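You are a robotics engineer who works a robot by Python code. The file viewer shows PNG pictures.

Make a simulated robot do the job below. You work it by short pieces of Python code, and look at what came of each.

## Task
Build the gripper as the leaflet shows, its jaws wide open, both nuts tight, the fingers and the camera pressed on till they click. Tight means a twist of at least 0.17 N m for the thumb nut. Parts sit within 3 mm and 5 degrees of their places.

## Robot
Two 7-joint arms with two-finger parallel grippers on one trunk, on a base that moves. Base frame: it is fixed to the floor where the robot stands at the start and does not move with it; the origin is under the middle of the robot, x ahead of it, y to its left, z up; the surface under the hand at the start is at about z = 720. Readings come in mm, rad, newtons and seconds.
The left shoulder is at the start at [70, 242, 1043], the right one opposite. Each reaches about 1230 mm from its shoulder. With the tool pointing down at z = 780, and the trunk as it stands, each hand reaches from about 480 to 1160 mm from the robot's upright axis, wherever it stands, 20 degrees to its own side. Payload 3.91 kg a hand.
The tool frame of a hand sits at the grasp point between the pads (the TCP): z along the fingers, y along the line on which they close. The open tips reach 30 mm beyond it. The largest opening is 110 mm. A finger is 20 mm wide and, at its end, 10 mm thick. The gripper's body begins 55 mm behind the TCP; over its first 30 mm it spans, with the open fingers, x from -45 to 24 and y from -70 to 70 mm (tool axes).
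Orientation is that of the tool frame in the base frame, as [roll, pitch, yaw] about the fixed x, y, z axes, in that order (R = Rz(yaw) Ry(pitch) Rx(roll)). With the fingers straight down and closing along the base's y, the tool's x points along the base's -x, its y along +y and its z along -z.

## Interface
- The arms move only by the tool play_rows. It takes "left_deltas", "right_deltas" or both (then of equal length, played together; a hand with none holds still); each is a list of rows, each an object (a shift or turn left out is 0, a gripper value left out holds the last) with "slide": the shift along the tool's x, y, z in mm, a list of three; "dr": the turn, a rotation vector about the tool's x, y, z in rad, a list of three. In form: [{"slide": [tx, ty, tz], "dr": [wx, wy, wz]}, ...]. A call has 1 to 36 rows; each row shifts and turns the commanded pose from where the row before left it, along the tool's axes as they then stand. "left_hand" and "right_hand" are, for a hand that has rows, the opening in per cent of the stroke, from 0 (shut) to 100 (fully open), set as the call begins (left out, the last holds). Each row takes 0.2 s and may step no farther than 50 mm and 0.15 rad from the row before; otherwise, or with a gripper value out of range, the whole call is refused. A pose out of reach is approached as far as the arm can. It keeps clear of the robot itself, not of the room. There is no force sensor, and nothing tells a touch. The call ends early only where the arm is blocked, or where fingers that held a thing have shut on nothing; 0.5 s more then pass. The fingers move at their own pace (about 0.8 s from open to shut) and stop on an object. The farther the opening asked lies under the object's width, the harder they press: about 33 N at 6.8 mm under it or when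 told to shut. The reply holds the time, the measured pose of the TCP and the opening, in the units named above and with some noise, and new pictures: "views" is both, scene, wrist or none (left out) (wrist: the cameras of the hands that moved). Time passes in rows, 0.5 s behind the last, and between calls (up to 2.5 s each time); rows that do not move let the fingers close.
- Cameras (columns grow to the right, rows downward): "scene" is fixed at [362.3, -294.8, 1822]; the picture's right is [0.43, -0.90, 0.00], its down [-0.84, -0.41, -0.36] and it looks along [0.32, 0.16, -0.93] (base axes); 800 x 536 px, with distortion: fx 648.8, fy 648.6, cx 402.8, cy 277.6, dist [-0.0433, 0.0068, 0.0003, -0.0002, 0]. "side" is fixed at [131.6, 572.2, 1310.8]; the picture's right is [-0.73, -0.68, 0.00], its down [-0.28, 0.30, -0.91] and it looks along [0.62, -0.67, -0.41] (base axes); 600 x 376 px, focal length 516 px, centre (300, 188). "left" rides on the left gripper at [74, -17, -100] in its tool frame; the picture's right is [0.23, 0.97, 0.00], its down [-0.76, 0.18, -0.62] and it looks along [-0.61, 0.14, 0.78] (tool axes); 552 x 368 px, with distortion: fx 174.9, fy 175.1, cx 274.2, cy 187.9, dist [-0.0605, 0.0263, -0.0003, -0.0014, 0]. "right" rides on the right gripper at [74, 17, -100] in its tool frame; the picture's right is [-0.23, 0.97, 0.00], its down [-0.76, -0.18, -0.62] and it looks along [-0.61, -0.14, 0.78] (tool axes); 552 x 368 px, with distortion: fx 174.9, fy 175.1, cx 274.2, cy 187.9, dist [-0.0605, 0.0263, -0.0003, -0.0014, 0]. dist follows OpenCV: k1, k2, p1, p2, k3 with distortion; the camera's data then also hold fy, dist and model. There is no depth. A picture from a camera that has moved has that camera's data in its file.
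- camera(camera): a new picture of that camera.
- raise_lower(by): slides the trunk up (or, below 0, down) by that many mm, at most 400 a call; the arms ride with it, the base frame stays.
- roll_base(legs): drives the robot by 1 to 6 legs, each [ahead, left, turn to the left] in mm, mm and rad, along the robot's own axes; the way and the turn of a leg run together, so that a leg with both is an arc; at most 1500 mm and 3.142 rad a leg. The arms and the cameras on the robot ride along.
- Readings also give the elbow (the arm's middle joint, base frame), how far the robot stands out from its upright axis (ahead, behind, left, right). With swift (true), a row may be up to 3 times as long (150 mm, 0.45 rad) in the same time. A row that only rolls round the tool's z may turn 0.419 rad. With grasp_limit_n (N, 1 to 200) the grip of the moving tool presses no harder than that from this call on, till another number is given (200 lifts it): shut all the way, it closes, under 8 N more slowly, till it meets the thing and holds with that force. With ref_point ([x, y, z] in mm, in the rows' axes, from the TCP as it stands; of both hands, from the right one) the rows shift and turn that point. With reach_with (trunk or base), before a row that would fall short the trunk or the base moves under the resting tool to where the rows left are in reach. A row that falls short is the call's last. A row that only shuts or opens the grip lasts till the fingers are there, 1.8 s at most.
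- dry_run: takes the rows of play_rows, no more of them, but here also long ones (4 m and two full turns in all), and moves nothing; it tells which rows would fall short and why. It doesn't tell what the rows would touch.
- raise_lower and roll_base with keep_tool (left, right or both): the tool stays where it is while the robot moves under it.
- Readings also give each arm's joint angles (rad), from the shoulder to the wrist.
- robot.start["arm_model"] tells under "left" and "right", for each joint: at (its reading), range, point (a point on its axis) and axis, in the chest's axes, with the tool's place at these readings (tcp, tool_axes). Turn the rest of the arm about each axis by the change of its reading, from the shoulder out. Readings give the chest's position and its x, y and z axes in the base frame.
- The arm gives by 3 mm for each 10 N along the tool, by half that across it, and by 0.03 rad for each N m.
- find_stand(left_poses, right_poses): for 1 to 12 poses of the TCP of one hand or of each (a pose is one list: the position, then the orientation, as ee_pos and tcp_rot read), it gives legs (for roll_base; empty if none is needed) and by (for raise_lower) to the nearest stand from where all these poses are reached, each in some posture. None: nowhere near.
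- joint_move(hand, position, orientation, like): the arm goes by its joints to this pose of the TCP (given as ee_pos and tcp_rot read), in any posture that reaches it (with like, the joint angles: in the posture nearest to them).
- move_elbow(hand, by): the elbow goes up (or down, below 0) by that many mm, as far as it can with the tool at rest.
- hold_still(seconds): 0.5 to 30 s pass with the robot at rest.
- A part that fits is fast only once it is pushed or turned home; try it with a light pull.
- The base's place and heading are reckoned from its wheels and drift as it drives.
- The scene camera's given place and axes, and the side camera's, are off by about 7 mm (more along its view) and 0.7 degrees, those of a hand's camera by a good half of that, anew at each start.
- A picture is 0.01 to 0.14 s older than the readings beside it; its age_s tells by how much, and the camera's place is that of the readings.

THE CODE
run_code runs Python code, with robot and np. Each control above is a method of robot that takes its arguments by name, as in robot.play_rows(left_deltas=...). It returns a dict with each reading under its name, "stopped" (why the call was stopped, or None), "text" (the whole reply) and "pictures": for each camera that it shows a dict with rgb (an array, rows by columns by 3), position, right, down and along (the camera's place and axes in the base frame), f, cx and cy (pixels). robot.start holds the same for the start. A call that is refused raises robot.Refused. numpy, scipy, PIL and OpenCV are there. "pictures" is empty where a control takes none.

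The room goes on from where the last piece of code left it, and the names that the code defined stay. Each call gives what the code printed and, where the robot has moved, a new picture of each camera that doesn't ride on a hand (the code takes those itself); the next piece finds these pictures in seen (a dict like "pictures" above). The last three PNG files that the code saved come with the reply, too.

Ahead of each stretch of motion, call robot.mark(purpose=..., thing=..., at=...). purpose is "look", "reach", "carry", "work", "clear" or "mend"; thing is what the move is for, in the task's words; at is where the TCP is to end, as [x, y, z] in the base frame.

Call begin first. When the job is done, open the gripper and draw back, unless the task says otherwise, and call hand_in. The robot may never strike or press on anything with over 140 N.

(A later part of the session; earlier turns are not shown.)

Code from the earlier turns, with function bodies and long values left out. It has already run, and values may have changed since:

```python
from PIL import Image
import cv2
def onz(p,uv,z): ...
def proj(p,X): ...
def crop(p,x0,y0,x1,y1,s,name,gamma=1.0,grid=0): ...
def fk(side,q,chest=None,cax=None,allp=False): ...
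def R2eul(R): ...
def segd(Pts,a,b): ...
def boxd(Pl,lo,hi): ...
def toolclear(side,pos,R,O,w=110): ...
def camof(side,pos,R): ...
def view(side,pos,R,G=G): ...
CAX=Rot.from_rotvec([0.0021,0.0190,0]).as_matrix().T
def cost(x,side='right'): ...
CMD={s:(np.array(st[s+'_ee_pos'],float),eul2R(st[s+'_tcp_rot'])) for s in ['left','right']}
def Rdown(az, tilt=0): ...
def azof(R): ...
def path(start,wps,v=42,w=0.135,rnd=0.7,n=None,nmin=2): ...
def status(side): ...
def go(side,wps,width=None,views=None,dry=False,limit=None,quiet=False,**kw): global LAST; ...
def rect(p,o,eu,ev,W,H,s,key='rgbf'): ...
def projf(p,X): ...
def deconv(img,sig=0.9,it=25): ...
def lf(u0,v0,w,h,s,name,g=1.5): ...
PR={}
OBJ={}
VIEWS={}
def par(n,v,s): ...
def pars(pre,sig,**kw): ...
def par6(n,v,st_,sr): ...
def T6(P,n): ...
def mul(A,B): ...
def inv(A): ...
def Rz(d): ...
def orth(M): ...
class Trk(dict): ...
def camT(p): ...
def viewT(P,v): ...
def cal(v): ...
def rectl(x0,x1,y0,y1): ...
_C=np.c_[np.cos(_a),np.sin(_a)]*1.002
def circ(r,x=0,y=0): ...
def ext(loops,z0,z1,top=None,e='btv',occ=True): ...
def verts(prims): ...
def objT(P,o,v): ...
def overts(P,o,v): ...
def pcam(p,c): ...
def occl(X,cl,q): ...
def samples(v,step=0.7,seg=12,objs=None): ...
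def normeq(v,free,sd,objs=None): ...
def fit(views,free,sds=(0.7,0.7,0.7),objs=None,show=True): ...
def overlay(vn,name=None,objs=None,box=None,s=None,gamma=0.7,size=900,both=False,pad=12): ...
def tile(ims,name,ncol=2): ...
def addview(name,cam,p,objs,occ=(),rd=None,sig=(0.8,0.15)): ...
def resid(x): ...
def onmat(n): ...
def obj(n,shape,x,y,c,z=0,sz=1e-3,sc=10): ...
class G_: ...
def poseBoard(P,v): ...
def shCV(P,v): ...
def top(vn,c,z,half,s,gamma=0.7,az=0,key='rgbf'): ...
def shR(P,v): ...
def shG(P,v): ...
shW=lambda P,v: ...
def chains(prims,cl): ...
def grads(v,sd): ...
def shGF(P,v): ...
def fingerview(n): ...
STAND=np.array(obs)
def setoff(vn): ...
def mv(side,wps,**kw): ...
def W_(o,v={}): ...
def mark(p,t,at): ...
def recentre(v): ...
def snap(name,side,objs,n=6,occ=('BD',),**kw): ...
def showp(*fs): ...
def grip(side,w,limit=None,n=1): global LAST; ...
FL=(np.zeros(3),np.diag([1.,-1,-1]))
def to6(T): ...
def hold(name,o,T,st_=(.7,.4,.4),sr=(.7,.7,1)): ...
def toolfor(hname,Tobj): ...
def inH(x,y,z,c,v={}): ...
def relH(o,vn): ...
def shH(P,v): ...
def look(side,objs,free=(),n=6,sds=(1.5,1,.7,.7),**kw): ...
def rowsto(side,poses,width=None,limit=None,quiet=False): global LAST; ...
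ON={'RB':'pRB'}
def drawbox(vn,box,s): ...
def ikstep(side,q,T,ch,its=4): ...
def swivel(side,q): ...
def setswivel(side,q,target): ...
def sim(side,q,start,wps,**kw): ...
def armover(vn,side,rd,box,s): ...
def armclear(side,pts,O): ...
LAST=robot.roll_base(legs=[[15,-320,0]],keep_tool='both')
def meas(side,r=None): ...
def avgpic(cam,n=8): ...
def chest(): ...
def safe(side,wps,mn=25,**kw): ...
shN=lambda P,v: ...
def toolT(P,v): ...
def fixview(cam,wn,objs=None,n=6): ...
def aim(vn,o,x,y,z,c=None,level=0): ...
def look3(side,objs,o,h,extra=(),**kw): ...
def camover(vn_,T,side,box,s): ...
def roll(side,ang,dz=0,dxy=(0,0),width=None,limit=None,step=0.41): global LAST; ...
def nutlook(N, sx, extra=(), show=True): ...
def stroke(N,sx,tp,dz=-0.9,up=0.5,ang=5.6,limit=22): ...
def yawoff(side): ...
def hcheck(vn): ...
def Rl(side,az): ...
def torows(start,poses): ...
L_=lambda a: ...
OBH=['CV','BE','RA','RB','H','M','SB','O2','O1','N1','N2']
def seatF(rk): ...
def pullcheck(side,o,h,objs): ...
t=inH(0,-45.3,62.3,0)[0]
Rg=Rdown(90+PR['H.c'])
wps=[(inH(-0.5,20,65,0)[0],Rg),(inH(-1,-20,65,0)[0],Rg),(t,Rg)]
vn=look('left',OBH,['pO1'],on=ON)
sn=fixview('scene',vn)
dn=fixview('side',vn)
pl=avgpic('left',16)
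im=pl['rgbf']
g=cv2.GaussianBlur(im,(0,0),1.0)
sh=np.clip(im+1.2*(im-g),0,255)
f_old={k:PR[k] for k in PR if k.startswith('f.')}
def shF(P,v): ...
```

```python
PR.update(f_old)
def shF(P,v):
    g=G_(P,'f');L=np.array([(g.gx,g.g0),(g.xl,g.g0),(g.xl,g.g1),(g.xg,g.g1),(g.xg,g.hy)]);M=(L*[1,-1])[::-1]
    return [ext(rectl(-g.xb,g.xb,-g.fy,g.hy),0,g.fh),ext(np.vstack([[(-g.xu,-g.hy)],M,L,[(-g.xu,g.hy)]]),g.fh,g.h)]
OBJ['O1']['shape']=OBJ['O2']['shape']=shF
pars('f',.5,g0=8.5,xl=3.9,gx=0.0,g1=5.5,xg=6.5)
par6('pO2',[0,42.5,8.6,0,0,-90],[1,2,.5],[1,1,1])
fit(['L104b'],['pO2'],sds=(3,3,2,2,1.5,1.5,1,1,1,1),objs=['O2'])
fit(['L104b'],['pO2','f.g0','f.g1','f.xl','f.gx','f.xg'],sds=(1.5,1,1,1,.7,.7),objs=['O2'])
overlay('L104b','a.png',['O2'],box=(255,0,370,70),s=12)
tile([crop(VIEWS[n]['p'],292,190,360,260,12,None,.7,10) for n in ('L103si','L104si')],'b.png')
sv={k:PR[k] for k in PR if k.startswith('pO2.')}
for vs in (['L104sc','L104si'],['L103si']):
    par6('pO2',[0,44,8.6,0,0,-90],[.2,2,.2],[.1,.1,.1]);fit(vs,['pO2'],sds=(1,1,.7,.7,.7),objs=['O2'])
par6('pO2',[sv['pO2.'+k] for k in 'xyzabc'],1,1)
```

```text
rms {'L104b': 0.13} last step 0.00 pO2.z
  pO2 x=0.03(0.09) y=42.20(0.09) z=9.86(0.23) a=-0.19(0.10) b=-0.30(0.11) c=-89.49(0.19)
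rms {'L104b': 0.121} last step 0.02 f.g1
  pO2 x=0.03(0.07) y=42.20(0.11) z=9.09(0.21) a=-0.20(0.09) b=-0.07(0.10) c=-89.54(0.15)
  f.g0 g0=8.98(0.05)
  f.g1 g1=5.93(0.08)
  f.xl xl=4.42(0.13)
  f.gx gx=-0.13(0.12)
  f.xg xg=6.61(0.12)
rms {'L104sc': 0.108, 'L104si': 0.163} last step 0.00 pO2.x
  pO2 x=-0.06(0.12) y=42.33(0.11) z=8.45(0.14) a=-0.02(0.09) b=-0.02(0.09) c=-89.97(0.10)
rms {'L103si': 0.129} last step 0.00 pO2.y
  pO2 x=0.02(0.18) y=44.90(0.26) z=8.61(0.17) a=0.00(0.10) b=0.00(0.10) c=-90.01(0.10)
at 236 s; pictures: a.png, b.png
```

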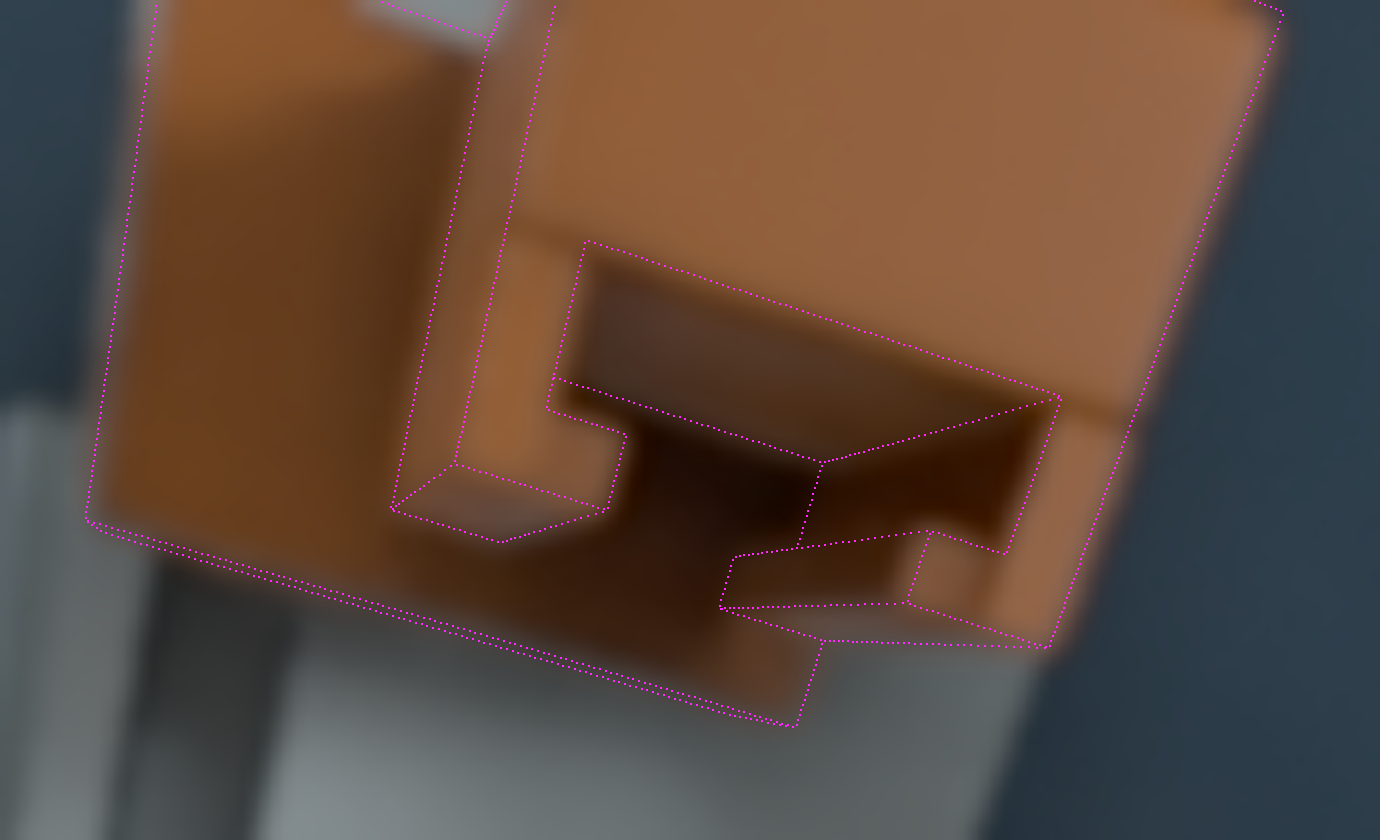

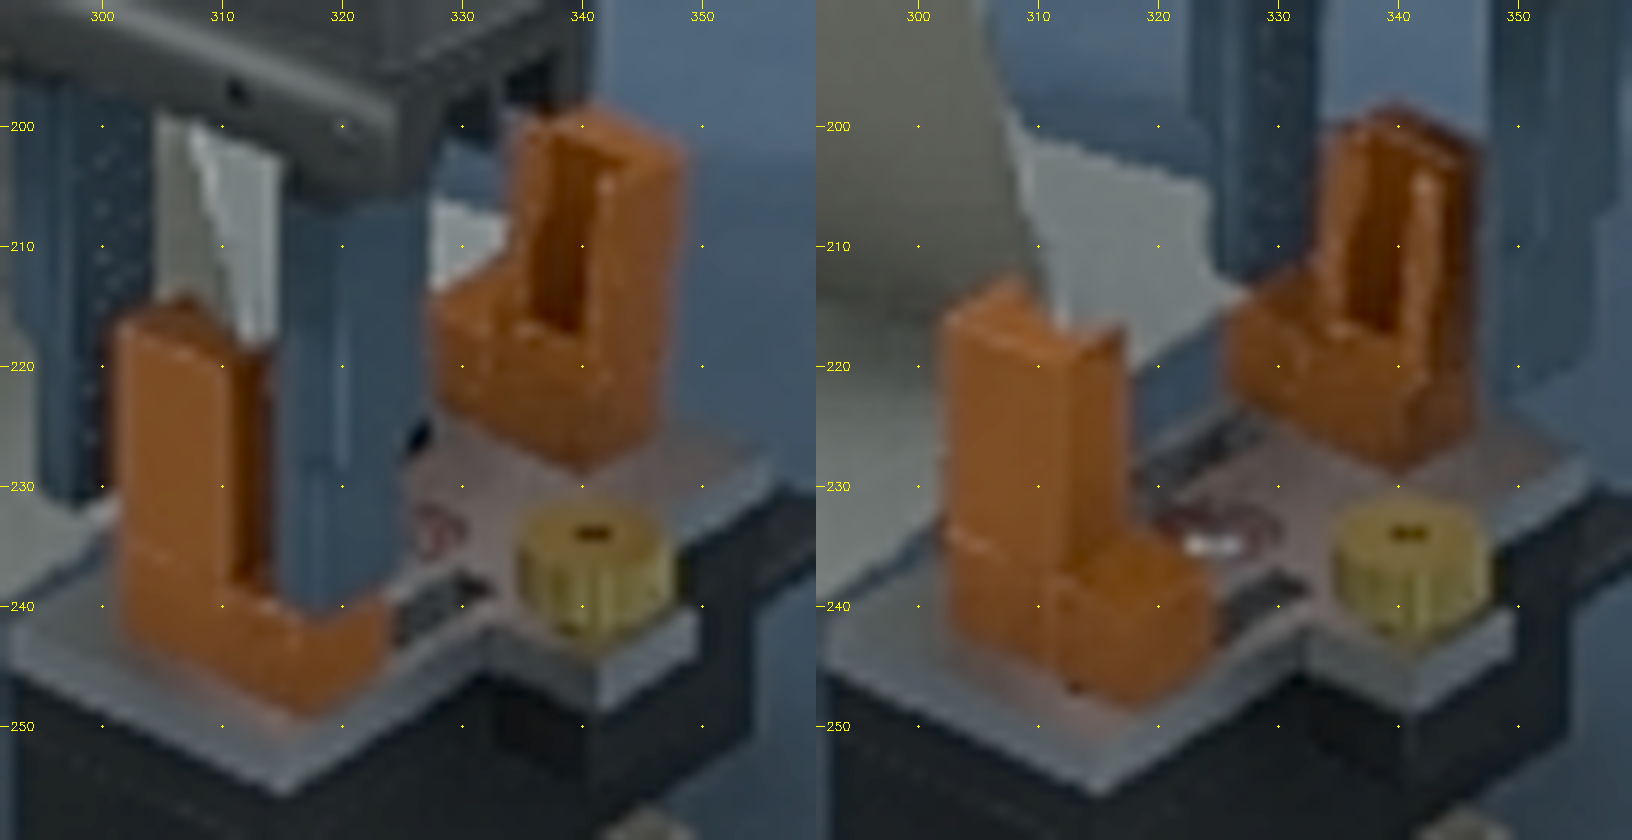

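```python
par6('pO2',[0,42.25,8.6,0,0,-89.8],[.5,1.5,.5],.7)
par6('pO1',[-0.25,-43.8,9.4,-.5,-4.88,90.1],1.5,3)
mark('mend','first finger',t+[0,0,12])
p,R=CMD['left'];rowsto('left',[(p+[0.9,0.3,0],R),(p+[0.9,0.3,0],R)],width=0)
ON.pop('O1');par6('hO1',[1.5,0,-51.3,0,0,0],[1,.4,1],[.7,1,1])
vn=look3('left',OBH,'O1','hO1',['pO2'])
```

```text
left t 236.6 pos [ 704.918 -160.451  862.7  ] err [-0.2 -1.3 -2. ] roterr deg [-0.23  0.04 -0.  ] az 90.9 w 23.5 q [1.728, 0.73, -2.026, 1.99, 1.525, -1.196, -0.318] elb [510.9, 261.7, 1239.1] chest [28.1, -317.2, 1189.7] stop None
L105 rms 0.105 tool [ 705.489 -158.742  861.739] az 90.83 z [ 0.002 -0.004 -1.   ] OFF [ 0.4   0.37 -2.93] [-0.17  0.01 -0.03]
  hO1 x=2.13(0.22) y=0.01(0.18) z=-52.16(0.53) a=0.17(0.22) b=-0.31(0.34) c=0.47(0.44)
   O1 in housing frame [  0.09 -43.82   8.87   0.08   0.05  90.68]
   with fixed cameras [  0.06 -43.65   9.34  -0.28   0.02  90.63]
  hO1 x=2.24(0.17) y=0.06(0.17) z=-51.79(0.32) a=0.15(0.21) b=-0.03(0.25) c=0.41(0.43)
  pO2 x=0.04(0.08) y=42.25(0.07) z=8.63(0.17) a=-0.16(0.09) b=-0.05(0.09) c=-89.63(0.14)
tool [ 705.503 -158.613  861.848] az 90.84 z [ 0.002 -0.005 -1.   ] OFF [ 0.42  0.5  -2.82] [-0.25  0.01 -0.02]
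at 237 s; pictures: scene, side
```

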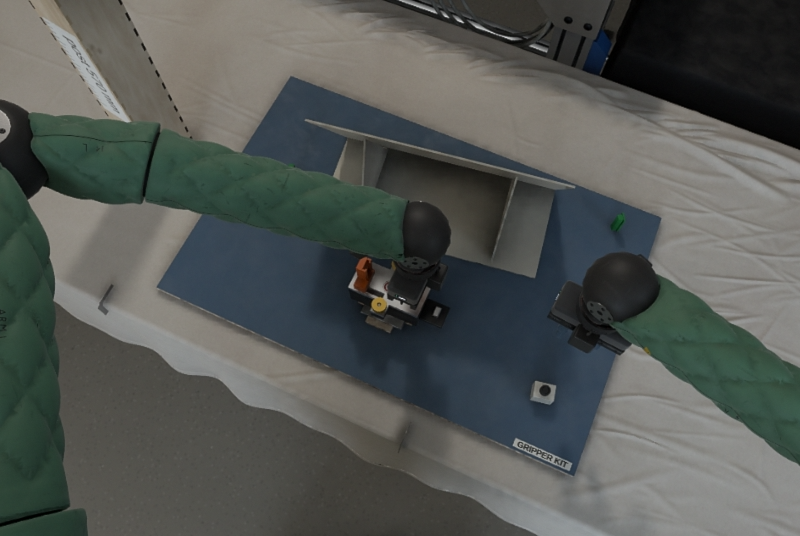

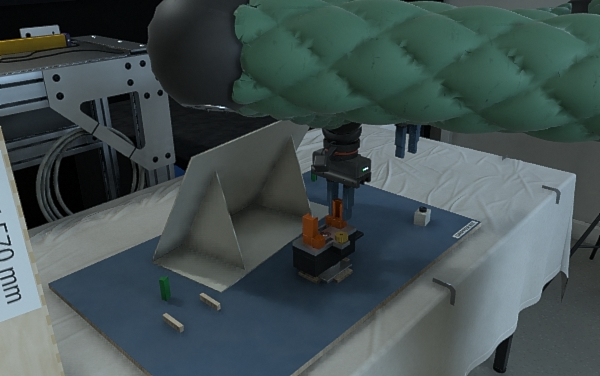

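```python
p,R=CMD['left'];rowsto('left',[(p+[0,0,1.5],R),(p+[0,0,3.5],R)])
vn=pullcheck('left','O1','hO1',OBH)
```

```text
left t 237.2 pos [ 705.416 -160.149  862.2  ] err [ 0.3 -1.  -6. ] roterr deg [-0.34  0.22 -0.  ] az 90.9 w 23.5 q [1.728, 0.731, -2.025, 1.99, 1.529, -1.196, -0.319] elb [510.9, 261.7, 1239.1] chest [28.7, -317.0, 1189.5] stop None
L106 rms 0.104 tool [ 705.594 -158.734  862.418] az 90.85 z [ 0.001 -0.008 -1.   ] OFF [ 0.51  0.38 -5.75] [-0.39  0.1  -0.02]
  hO1 x=2.19(0.22) y=0.02(0.19) z=-51.96(0.53) a=0.15(0.22) b=-0.13(0.34) c=0.47(0.44)
   O1 in housing frame [  0.11 -43.95   9.74  -0.32   0.12  90.69]
  Hp x=704.96(0.06) y=-113.02(0.06) z=70.68(0.07) a=-0.03(0.05) b=0.01(0.05) c=0.67(0.04)
  H x=704.99(0.06) y=-113.00(0.06) z=70.77(0.09) c=0.62(0.06)
tool [ 705.554 -158.729  862.396] az 90.86 z [ 0.001 -0.008 -1.   ] OFF [ 0.47  0.39 -5.77] [-0.4   0.09  0.  ]
rel [  0.053 -43.943   9.84   -0.351   0.136  90.769]
at 237 s; pictures: scene, side
```

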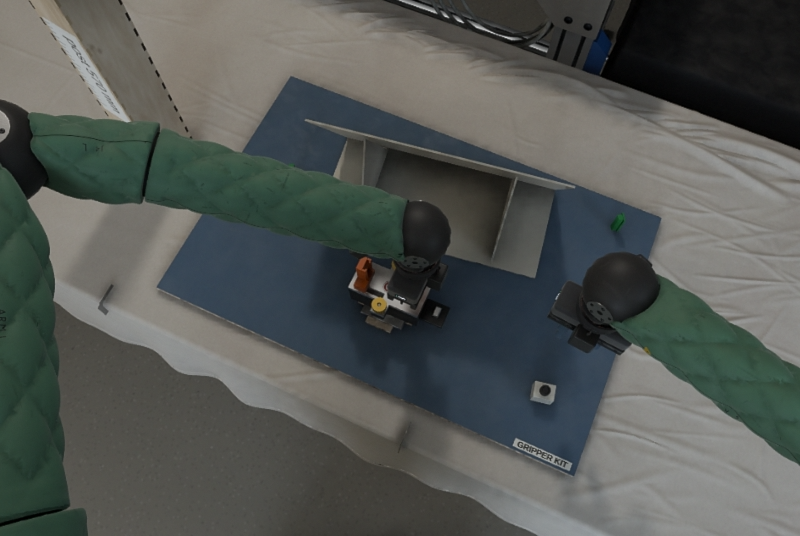

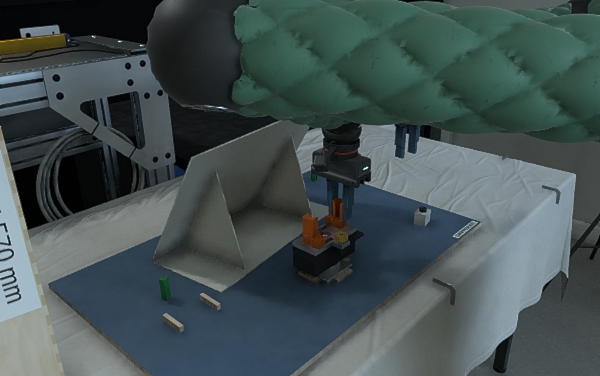

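```python
v0='L105'
A1=lambda y,z: aim(v0,'O1',0.1,y,z,90.2,.5)
ps_=[A1(-43.9,10.5),A1(-44.5,9),A1(-44.9,8),A1(-44.9,5),A1(-44.8,2),A1(-44.7,0),A1(-44.7,0)]
cmdO1={z:A1(-44.9,z) for z in (4,7,7.5,8,8.5,9,10,10.5,11)}
mark('work','first finger',A1(-44.9,8.6)[0]+[.4,.5,-2.8])
rowsto('left',ps_)
vn=look3('left',OBH,'O1','hO1',['pO2'])
```

```text
left t 238.7 pos [ 704.617 -160.252  862.7  ] err [-0.5 -0.   7.3] roterr deg [-0.28 -0.15  0.19] az 90.5 w 23.5 q [1.723, 0.73, -2.023, 1.986, 1.52, -1.197, -0.325] elb [510.4, 259.9, 1235.9] chest [25.5, -315.5, 1191.0] stop None
L107 rms 0.106 tool [ 705.383 -159.029  861.671] az 90.43 z [ 0.006 -0.004 -1.   ] OFF [0.31 1.19 6.23] [-0.28 -0.19  0.17]
  hO1 x=2.19(0.22) y=0.01(0.18) z=-52.07(0.53) a=0.15(0.22) b=-0.28(0.34) c=0.50(0.43)
   O1 in housing frame [  0.21 -44.04   8.9    0.06  -0.21  90.31]
   with fixed cameras [  0.19 -44.02   9.    -0.    -0.19  90.31]
  hO1 x=2.22(0.17) y=0.04(0.17) z=-51.97(0.33) a=0.17(0.21) b=-0.23(0.26) c=0.50(0.42)
  pO2 x=0.01(0.08) y=42.25(0.07) z=8.62(0.16) a=-0.18(0.09) b=0.00(0.09) c=-89.54(0.15)
tool [ 705.392 -159.023  861.678] az 90.44 z [ 0.006 -0.004 -1.   ] OFF [0.32 1.19 6.24] [-0.28 -0.19  0.17]
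at 239 s; pictures: scene, side
```

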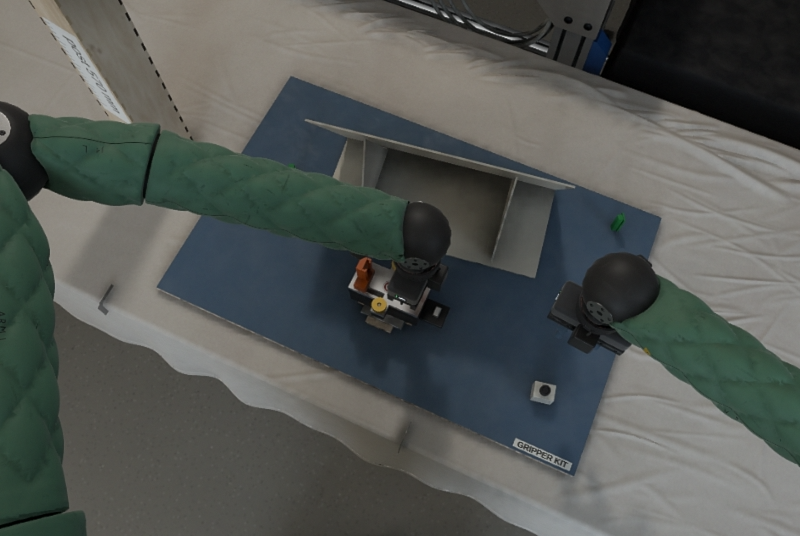

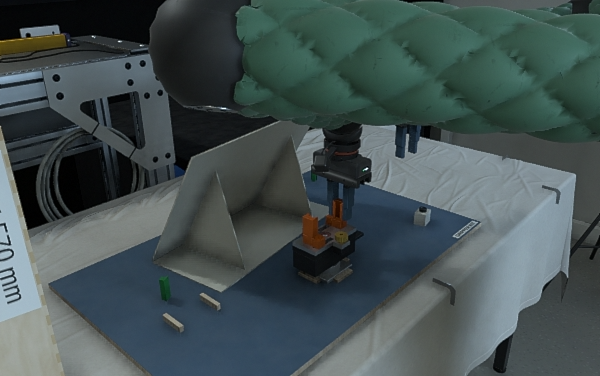

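```python
mark('work','jaws',A1(-45.3,8.6)[0]+[.4,.5,-2.8])
rowsto('left',[A1(-44.9,4),A1(-45.2,7.5),A1(-45.6,8.8),A1(-45.8,8.8)])
vn=look3('left',OBH,'O1','hO1',['pO2'])
```

```text
left t 239.7 pos [ 705.719 -160.848  863.1  ] err [ 0.6  0.4 -1.2] roterr deg [-0.27  0.07 -0.11] az 90.2 w 23.5 q [1.723, 0.73, -2.021, 1.99, 1.522, -1.199, -0.323] elb [507.7, 265.0, 1238.9] chest [28.0, -315.8, 1188.9] stop None
L108 rms 0.104 tool [ 705.475 -159.634  861.765] az 90.38 z [ 0.004 -0.005 -1.   ] OFF [ 0.39  1.64 -2.54] [-0.26 -0.07  0.04]
  hO1 x=2.20(0.22) y=0.01(0.19) z=-52.20(0.53) a=0.20(0.22) b=-0.43(0.34) c=0.67(0.40)
   O1 in housing frame [  0.18 -44.69   8.85   0.15  -0.03  90.42]
   with fixed cameras [  0.14 -44.62   9.1   -0.01  -0.03  90.42]
  hO1 x=2.27(0.17) y=0.04(0.17) z=-51.96(0.33) a=0.20(0.21) b=-0.27(0.25) c=0.66(0.39)
  pO2 x=0.07(0.08) y=42.25(0.07) z=8.69(0.17) a=-0.16(0.09) b=-0.12(0.09) c=-89.63(0.14)
tool [ 705.46  -159.633  861.77 ] az 90.38 z [ 0.004 -0.005 -1.   ] OFF [ 0.37  1.64 -2.53] [-0.26 -0.08  0.04]
at 240 s; pictures: scene, side
```

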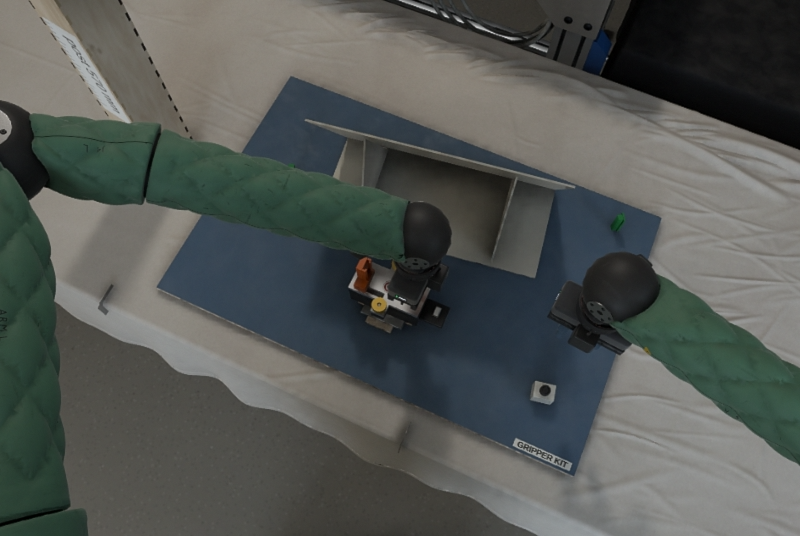

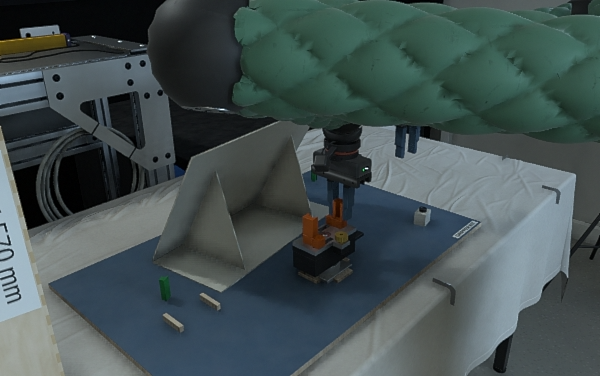

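```python
mark('clear','first finger',toolT(PR,VIEWS[vn])[0])
grip('left',40)
par6('pO1',[0,-44.6,8.8,0,0,90.3],1.5,3);ON['O1']='pO1'
vn=look('left',OBH,['pO1'],on=ON);sn=fixview('scene',vn);dn=fixview('side',vn)
fit([vn,sn,dn],[vn,'pO1','pO2'],sds=(1.5,1,.7,.7));setoff(vn)
tile([overlay(vn,None,['O2','O1','N1','N2','CV','RA'],s=5,both=True)],'a.png',1)
ims=[]
for n in ['S0','S3','D0','D3','L0','L1','L42','R1']:
    uv=proj(cal(n),np.array([862,167,750.])).ravel();r=max(14,int(30*cal(n)['f']/np.linalg.norm(cal(n)['position']-[862,167,750])*1.3));x,y=uv.astype(int)
    print(n,uv,r,cal(n)['position'].round())
    ims.append(crop(VIEWS[n]['p'],max(0,x-r),max(0,y-r),x+r,y+r,400/(2*r),None,.6,10))
tile(ims,'b.png',4)
ims=[]
for n in ['S0','S3','D0','D3','R2','R3','R4']:
    uv=proj(cal(n),np.array([1019,-433,750.])).ravel();r=max(14,int(30*cal(n)['f']/np.linalg.norm(cal(n)['position']-[1019,-433,750])*1.3));x,y=uv.astype(int)
    print(n,uv,r,cal(n)['position'].round())
    ims.append(crop(VIEWS[n]['p'],max(0,x-r),max(0,y-r),x+r,y+r,400/(2*r),None,.6,10))
tile(ims,'c.png',4)
```

```text
left t 240.3 pos [ 706.02  -161.047  862.6  ] err [ 0.9  0.2 -1.7] roterr deg [-0.33  0.19  0.  ] az 90.3 w 40.2 q [1.721, 0.73, -2.019, 1.988, 1.524, -1.199, -0.325] elb [508.9, 260.8, 1238.6] chest [28.2, -315.9, 1189.0] stop None
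L109 rms 0.106 tool [ 705.738 -159.885  861.26 ] az 90.38 z [ 0.001 -0.005 -1.   ] OFF [ 0.65  1.39 -3.04] [-0.28  0.1   0.04]
  pO1 x=-0.18(0.20) y=-44.44(0.19) z=9.39(0.43) a=-0.52(0.29) b=0.30(0.21) c=90.01(0.36)
rms {'L109': 0.106, 'L109sc': 0.109, 'L109si': 0.118} last step 0.02 pO1.c
  L109 x=-1.51(0.04) y=2.83(0.05) z=-0.94(0.06) a=0.04(0.04) b=-0.13(0.02) c=0.04(0.03) w=40.20(1.00)
  pO1 x=-0.15(0.17) y=-44.46(0.14) z=9.35(0.22) a=-0.55(0.21) b=0.28(0.19) c=90.06(0.32)
  pO2 x=0.02(0.08) y=42.29(0.07) z=8.66(0.17) a=-0.15(0.09) b=-0.05(0.09) c=-89.48(0.14)
tool [ 705.746 -159.87   861.275] az 90.39 z [ 0.001 -0.005 -1.   ] OFF [ 0.66  1.4  -3.03] [-0.28  0.11  0.05]
S0 [291.782 170.353] 19 [ 361. -293. 1826.]
S3 [291.782 170.353] 19 [ 361. -293. 1826.]
D0 [160.61  289.801] 20 [ 134.  569. 1308.]
D3 [160.61  289.801] 20 [ 134.  569. 1308.]
L0 [269.716 109.203] 17 [ 765.  155. 1129.]
L1 [269.988  97.233] 14 [ 765.  153. 1270.]
L42 [205.088 191.697] 35 [752.  87. 888.]
R1 [505.22   83.197] 14 [ 634. -478. 1333.]
S0 [616.951 221.789] 19 [ 361. -293. 1826.]
S3 [616.951 221.789] 19 [ 361. -293. 1826.]
D0 [312.785 173.803] 14 [ 134.  569. 1308.]
D3 [312.785 173.803] 14 [ 134.  569. 1308.]
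R2 [395.536  39.389] 16 [1093. -206. 1080.]
R3 [257.576  14.16 ] 42 [ 999. -442.  907.]
R4 [256.053   2.565] 53 [ 999. -440.  875.]
at 240 s; pictures: scene, side, a.png, b.png, c.png
```

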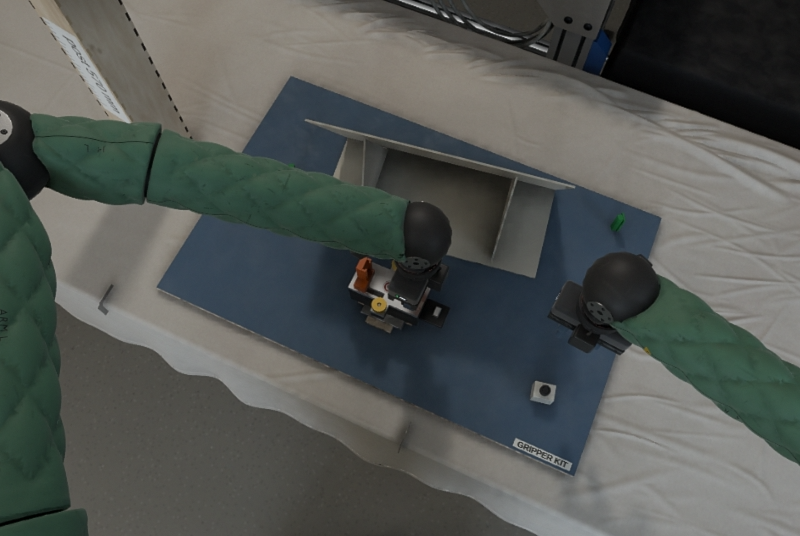

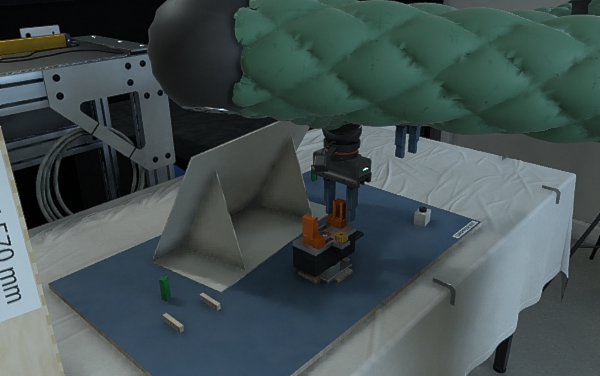

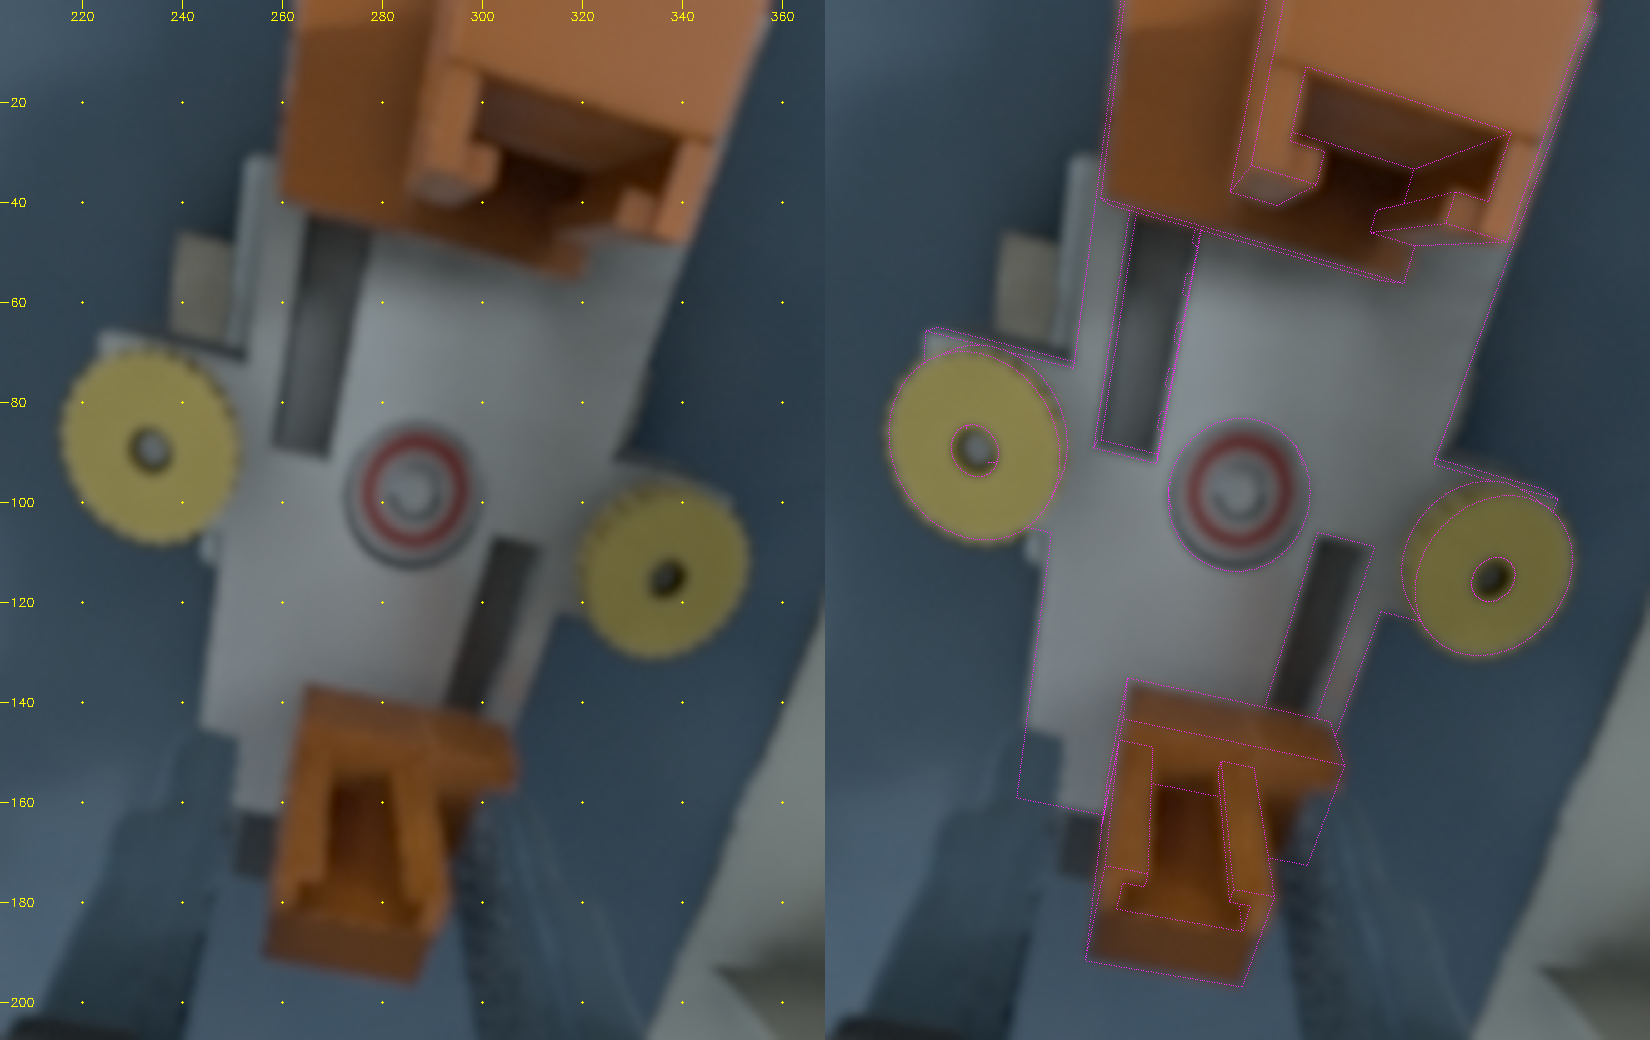

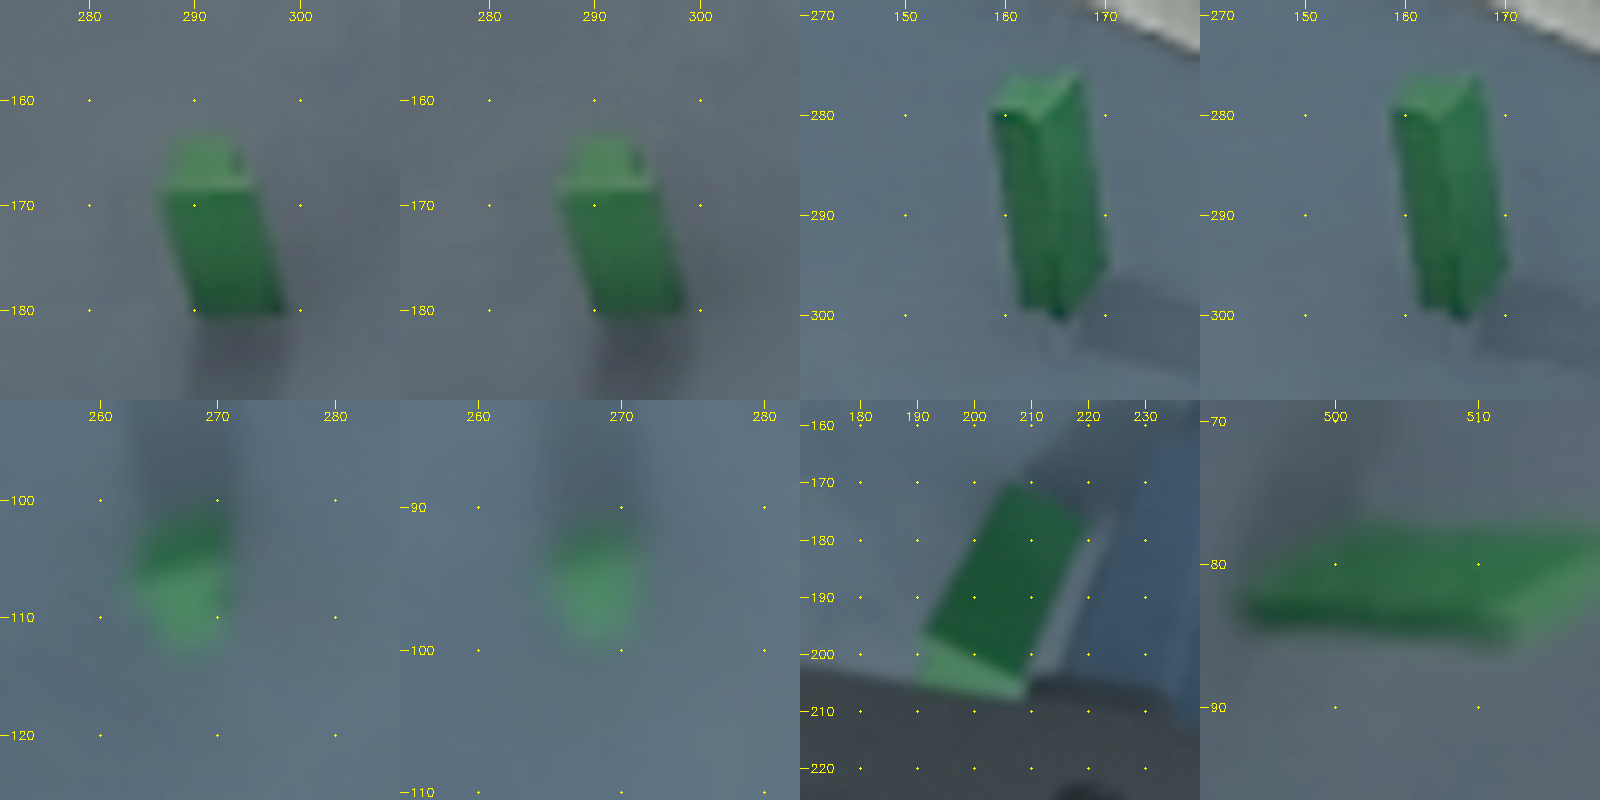

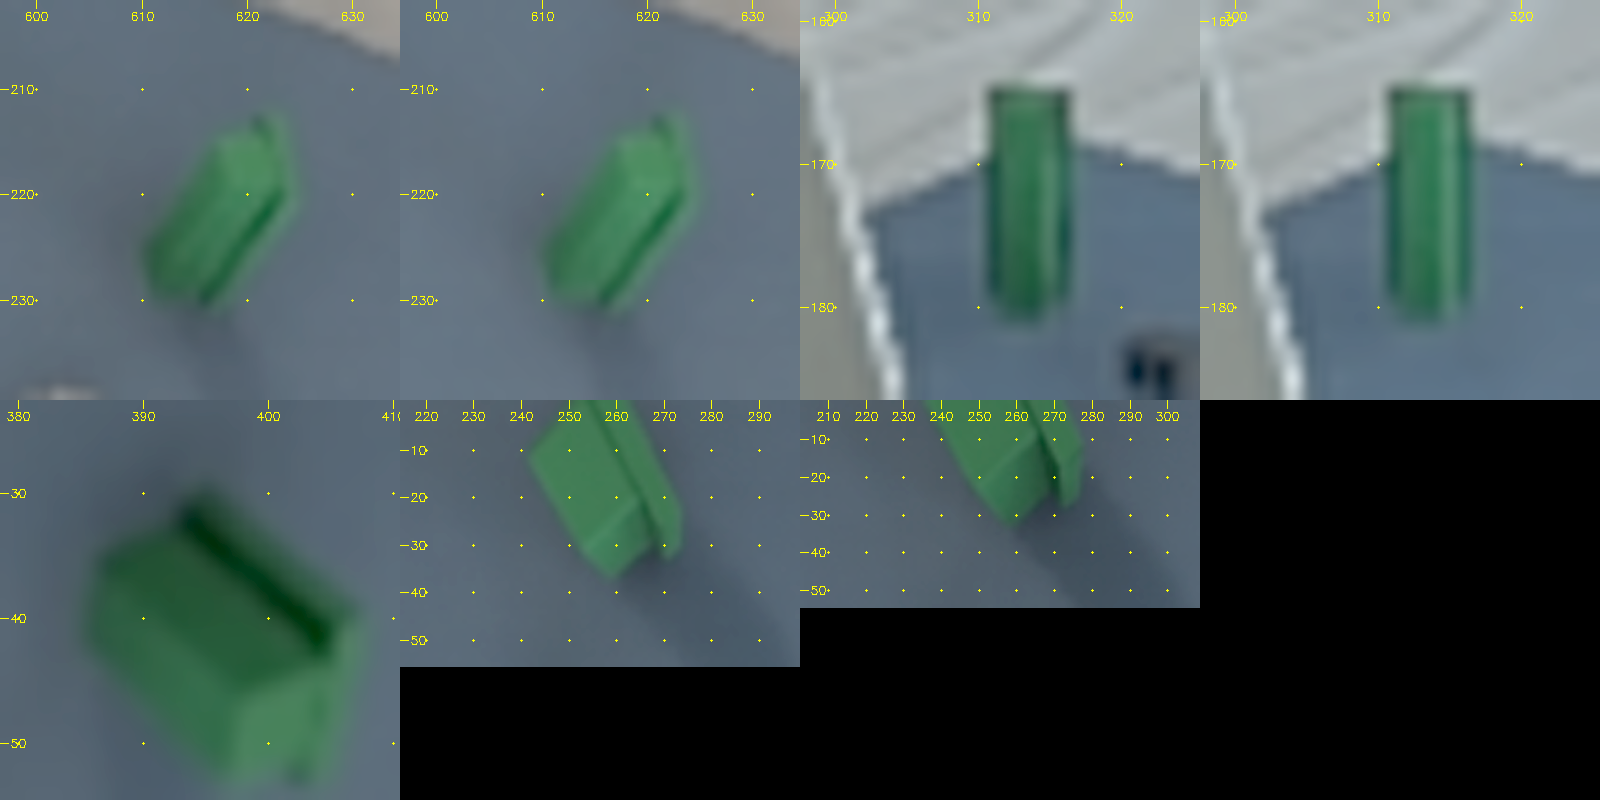

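```python
pars('p',1,t=3.3,w=8.2,d=12,b=5.2);pars('p',3,h=42)
def shP(P,v):
    g=G_(P,'p');return [ext(np.array([(0,-g.w),(g.t,-g.w),(g.t,-g.b),(g.d,-g.b),(g.d,g.b),(g.t,g.b),(g.t,g.w),(0,g.w)]),0,g.h)]
a=(onz(cal('S3'),(290,180.4),729.9)+onz(cal('S3'),(298.7,180.4),729.9))/2
b=(onz(cal('S3'),(623.3,212.5),772)+onz(cal('S3'),(625.3,221),772))/2;print(a,b)
obj('GL',shP,a[0],a[1],26);obj('GR',shP,b[0],b[1],130)
VL=['S0','S3','D0','D3','L0','L1','L42','R1'];VR=['S0','S3','D0','D3','R2','R3','R4']
for o,vs in (('GL',VL),('GR',VR)):
    for n in vs: VIEWS[n]['objs']=list(VIEWS[n]['objs'])+([o] if o not in VIEWS[n]['objs'] else [])
fit(['S0','S3','D0','D3'],['GL','GR','p.h'],sds=(2,1.5,1,1,.7,.7),objs=['GL','GR'])
ex=[]
for o,vs in (('GL',['L0','L42']),('GR',['R2','R3','R4'])):
    for n in vs:
        k='x'+o+n;par6(k,[PR[o+'.'+q] for q in 'xyzabc'],[2,2,.5],[1e-3,1e-3,3]);VIEWS[n]['at']=dict(VIEWS[n].get('at',{}),**{o:k});ex.append(k)
        fit([n],[k],sds=(3,2,2,1.5,1,1),objs=[o],show=False)
fit(['S0','S3','D0','D3','L0','L42','R2','R3','R4'],['GL','GR','p']+ex,sds=(1,1,.7,.7,.7),objs=['GL','GR'])
tile([overlay(n,None,[o],size=400,pad=6) for o,vs in (('GL',['S3','D3','L0','L42']),('GR',['S3','D3','R2','R3'])) for n in vs],'a.png',4)
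```

```text
[853.659 160.349 729.9  ] [1021.177 -439.313  772.   ]
rms {'S0': 0.132, 'S3': 0.129, 'D0': 0.127, 'D3': 0.118} last step 0.09 GR.x
  GL x=852.19(0.15) y=159.21(0.14) z=0.00(0.00) a=-0.00(0.00) b=0.00(0.00) c=28.41(1.28)
  GR x=1019.45(0.25) y=-438.47(0.15) z=0.00(0.00) a=0.00(0.00) b=-0.00(0.00) c=118.21(1.33)
  p.h h=45.89(0.20)
rms {'S0': 0.131, 'S3': 0.127, 'D0': 0.125, 'D3': 0.116, 'L0': 0.093, 'L42': 0.104, 'R2': 0.115, 'R3': 0.122, 'R4': 0.111} last step 0.04 GR.c
  GL x=852.38(0.15) y=159.20(0.15) z=0.00(0.00) a=-0.00(0.00) b=0.00(0.00) c=28.66(1.28)
  GR x=1019.49(0.24) y=-438.45(0.15) z=0.00(0.00) a=0.00(0.00) b=-0.00(0.00) c=117.56(1.34)
  p t=3.14(0.06) w=8.41(0.08) d=11.94(0.06) b=5.12(0.05) h=45.63(0.17)
  xGLL0 x=851.50(0.36) y=159.29(0.42) z=-0.01(0.50) a=-0.00(0.00) b=0.00(0.00) c=28.35(2.26)
  xGLL42 x=853.08(0.48) y=159.22(0.35) z=-0.14(0.47) a=-0.00(0.00) b=-0.00(0.00) c=27.62(2.36)
  xGRR2 x=1019.11(0.20) y=-438.82(0.40) z=0.19(0.48) a=0.00(0.00) b=-0.00(0.00) c=119.24(1.08)
  xGRR3 x=1018.96(0.10) y=-438.60(0.08) z=-0.35(0.44) a=0.00(0.00) b=-0.00(0.00) c=119.87(0.54)
  xGRR4 x=1019.10(0.09) y=-438.64(0.09) z=-0.25(0.43) a=0.00(0.00) b=-0.00(0.00) c=119.62(0.53)
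at 240 s; pictures: a.png
```

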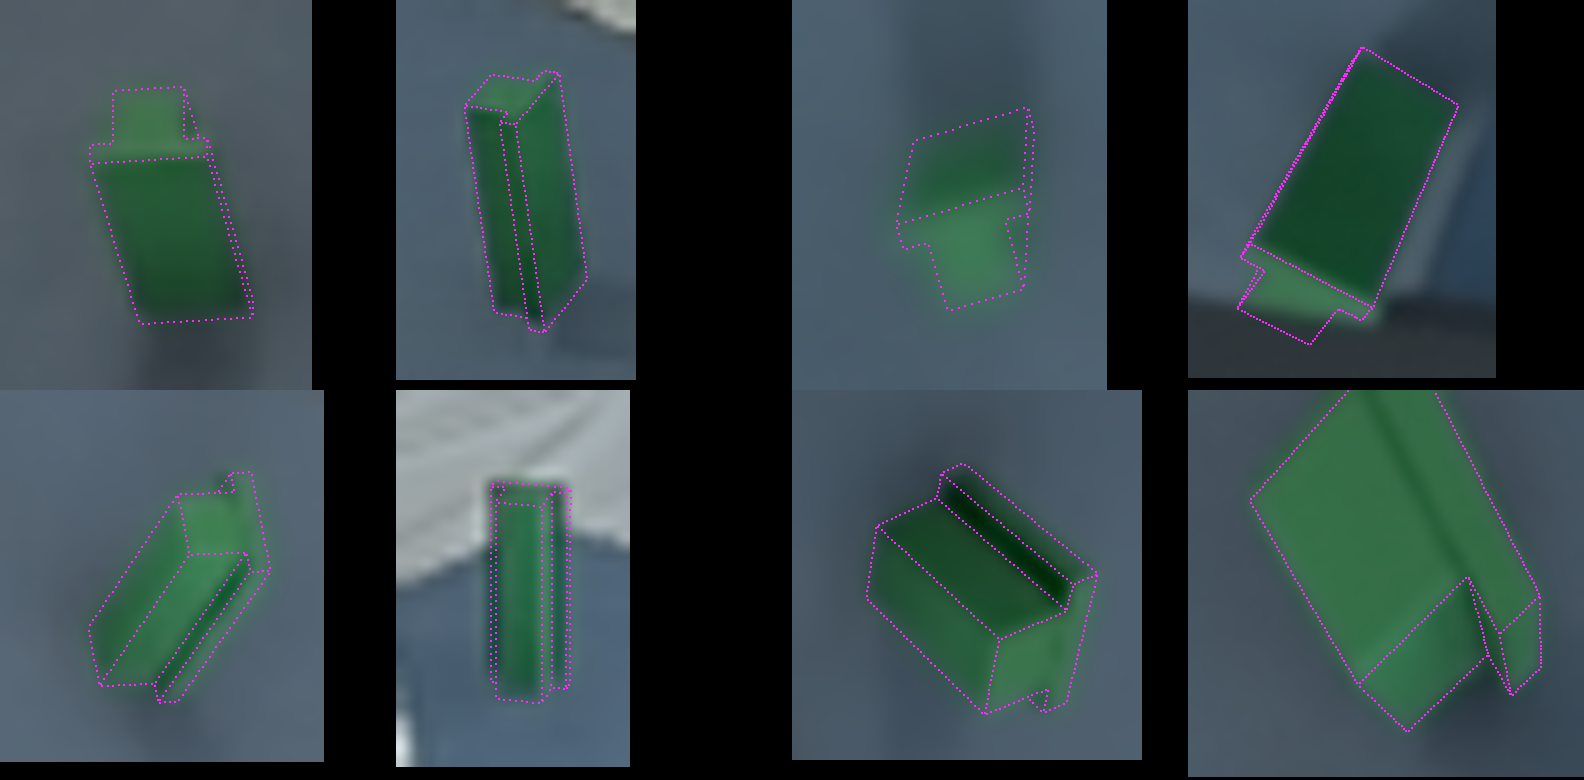

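```python
showp('gf')
for k,x in zip('xyc',(1019.1,-438.6,119.6)): PR['GR.'+k]=x
PR['GL.c']=28.3
def padgrasp(o,s,ov=6.5):
    T=W_(o);return T[0]+T[1]@[PR['p.d']/2,0,PR['p.h']+30-ov],Rdown(PR[o+'.c']+s)
t,Rg=padgrasp('GL',90);T=toolT(PR,VIEWS[vn]);print(t)
wps=[(T[0]+[0,0,35],T[1]),(T[0]+[0,25,56],T[1]),(np.array([712,-20,917]),Rdown(100)),(np.array([745,130,880]),Rg),(np.array([810,170,840]),Rg),(t+[0,0,22],Rg)]
safe('left',wps+[(t,Rg)],mn=0)
for p,R in path(CMD['left'],wps+[(t,Rg)]): print(p.round(),round(toolclear('left',p,R,STAND,45)))
mv('left',wps+[(t,Rg)],dry=True);
```

```text
gf x=9.76(0.03) z=30.08(0.24)
[857.634 162.027 799.063]
14 rows, clear [ 90.  14. 127.  14.] margins [1.15 1.14 0.49 0.49 1.2  0.73 2.43] q7 end -0.57
[ 705. -161.  877.] 92
[ 706. -143.  907.] 88
[ 707. -108.  917.] 82
[709. -69. 917.] 76
[712. -30. 916.] 68
[718.   8. 910.] 53
[726.  46. 901.] 36
[735.  83. 892.] 20
[745. 118. 881.] 21
[767. 143. 866.] 33
[797. 161. 848.] 27
[830. 166. 832.] 23
[857. 162. 812.] 14
[858. 162. 799.] 14
14 rows; clear 12.289777371226009
every row is in reach
at 240 s; pictures: scene, side
```

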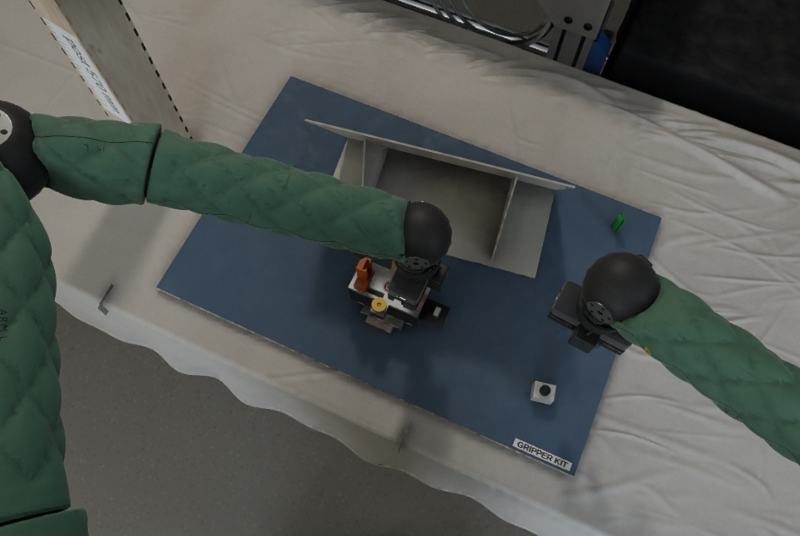

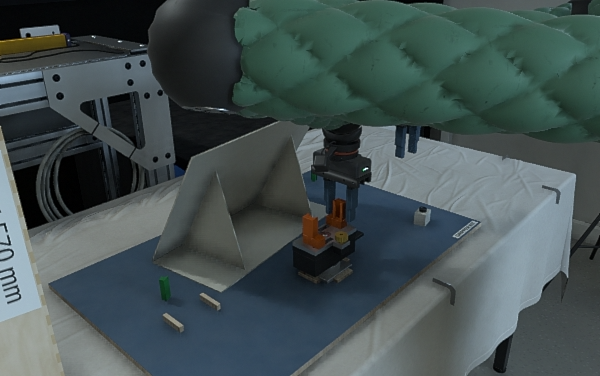

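```python
ims=[]
Tt=toolT(PR,VIEWS[vn]);pts=fk('left',LAST['left_joint angles'],chest(),CAX,True)[2];print([(Tt[1].T@(p-Tt[0])).round() for p in pts[3:]])
for n,box,s in ((sn,(270,90,600,330),4),(dn,(130,60,420,320),4)):
    c=crop(VIEWS[n]['p'],*box,s,None,.7,0)
    def draw(X,col):
        for u in projf(cal(n),X):
            x,y=((u-box[:2]+.5)*s).astype(int)
            if 0<=x<c.shape[1] and 0<=y<c.shape[0]: c[y:y+2,x:x+2]=col
    draw(STAND,(255,0,0))
    for z in (-130,-190,-230): draw(np.c_[circ(45),np.full(len(_C),z)]@Tt[1].T+Tt[0],(255,255,0))
    for z in (-55,-120): draw(np.array([[x,y,z] for x in np.linspace(-45,24,20) for y in np.linspace(-70,70,40) if x in (-45,24) or abs(y)==70])@Tt[1].T+Tt[0],(0,255,255))
    ims.append(c)
tile(ims[:1],'a.png',1);tile(ims[1:],'b.png',1)
Pl=(STAND-t)@Rg;print('body',boxd(Pl,[-45,-70,-125],[24,70,-55]).min(),'axis',segd(Pl,np.array([0,0,-120.]),np.array([0,0,-260.])).min())
```

```text
[array([ 428., -182., -374.]), array([ 299., -100., -315.]), array([  -1.,   -0., -192.]), array([  -1.,   -0., -137.])]
body 22.792296543498722 axis 69.24284351976769
at 240 s; pictures: a.png, b.png
```

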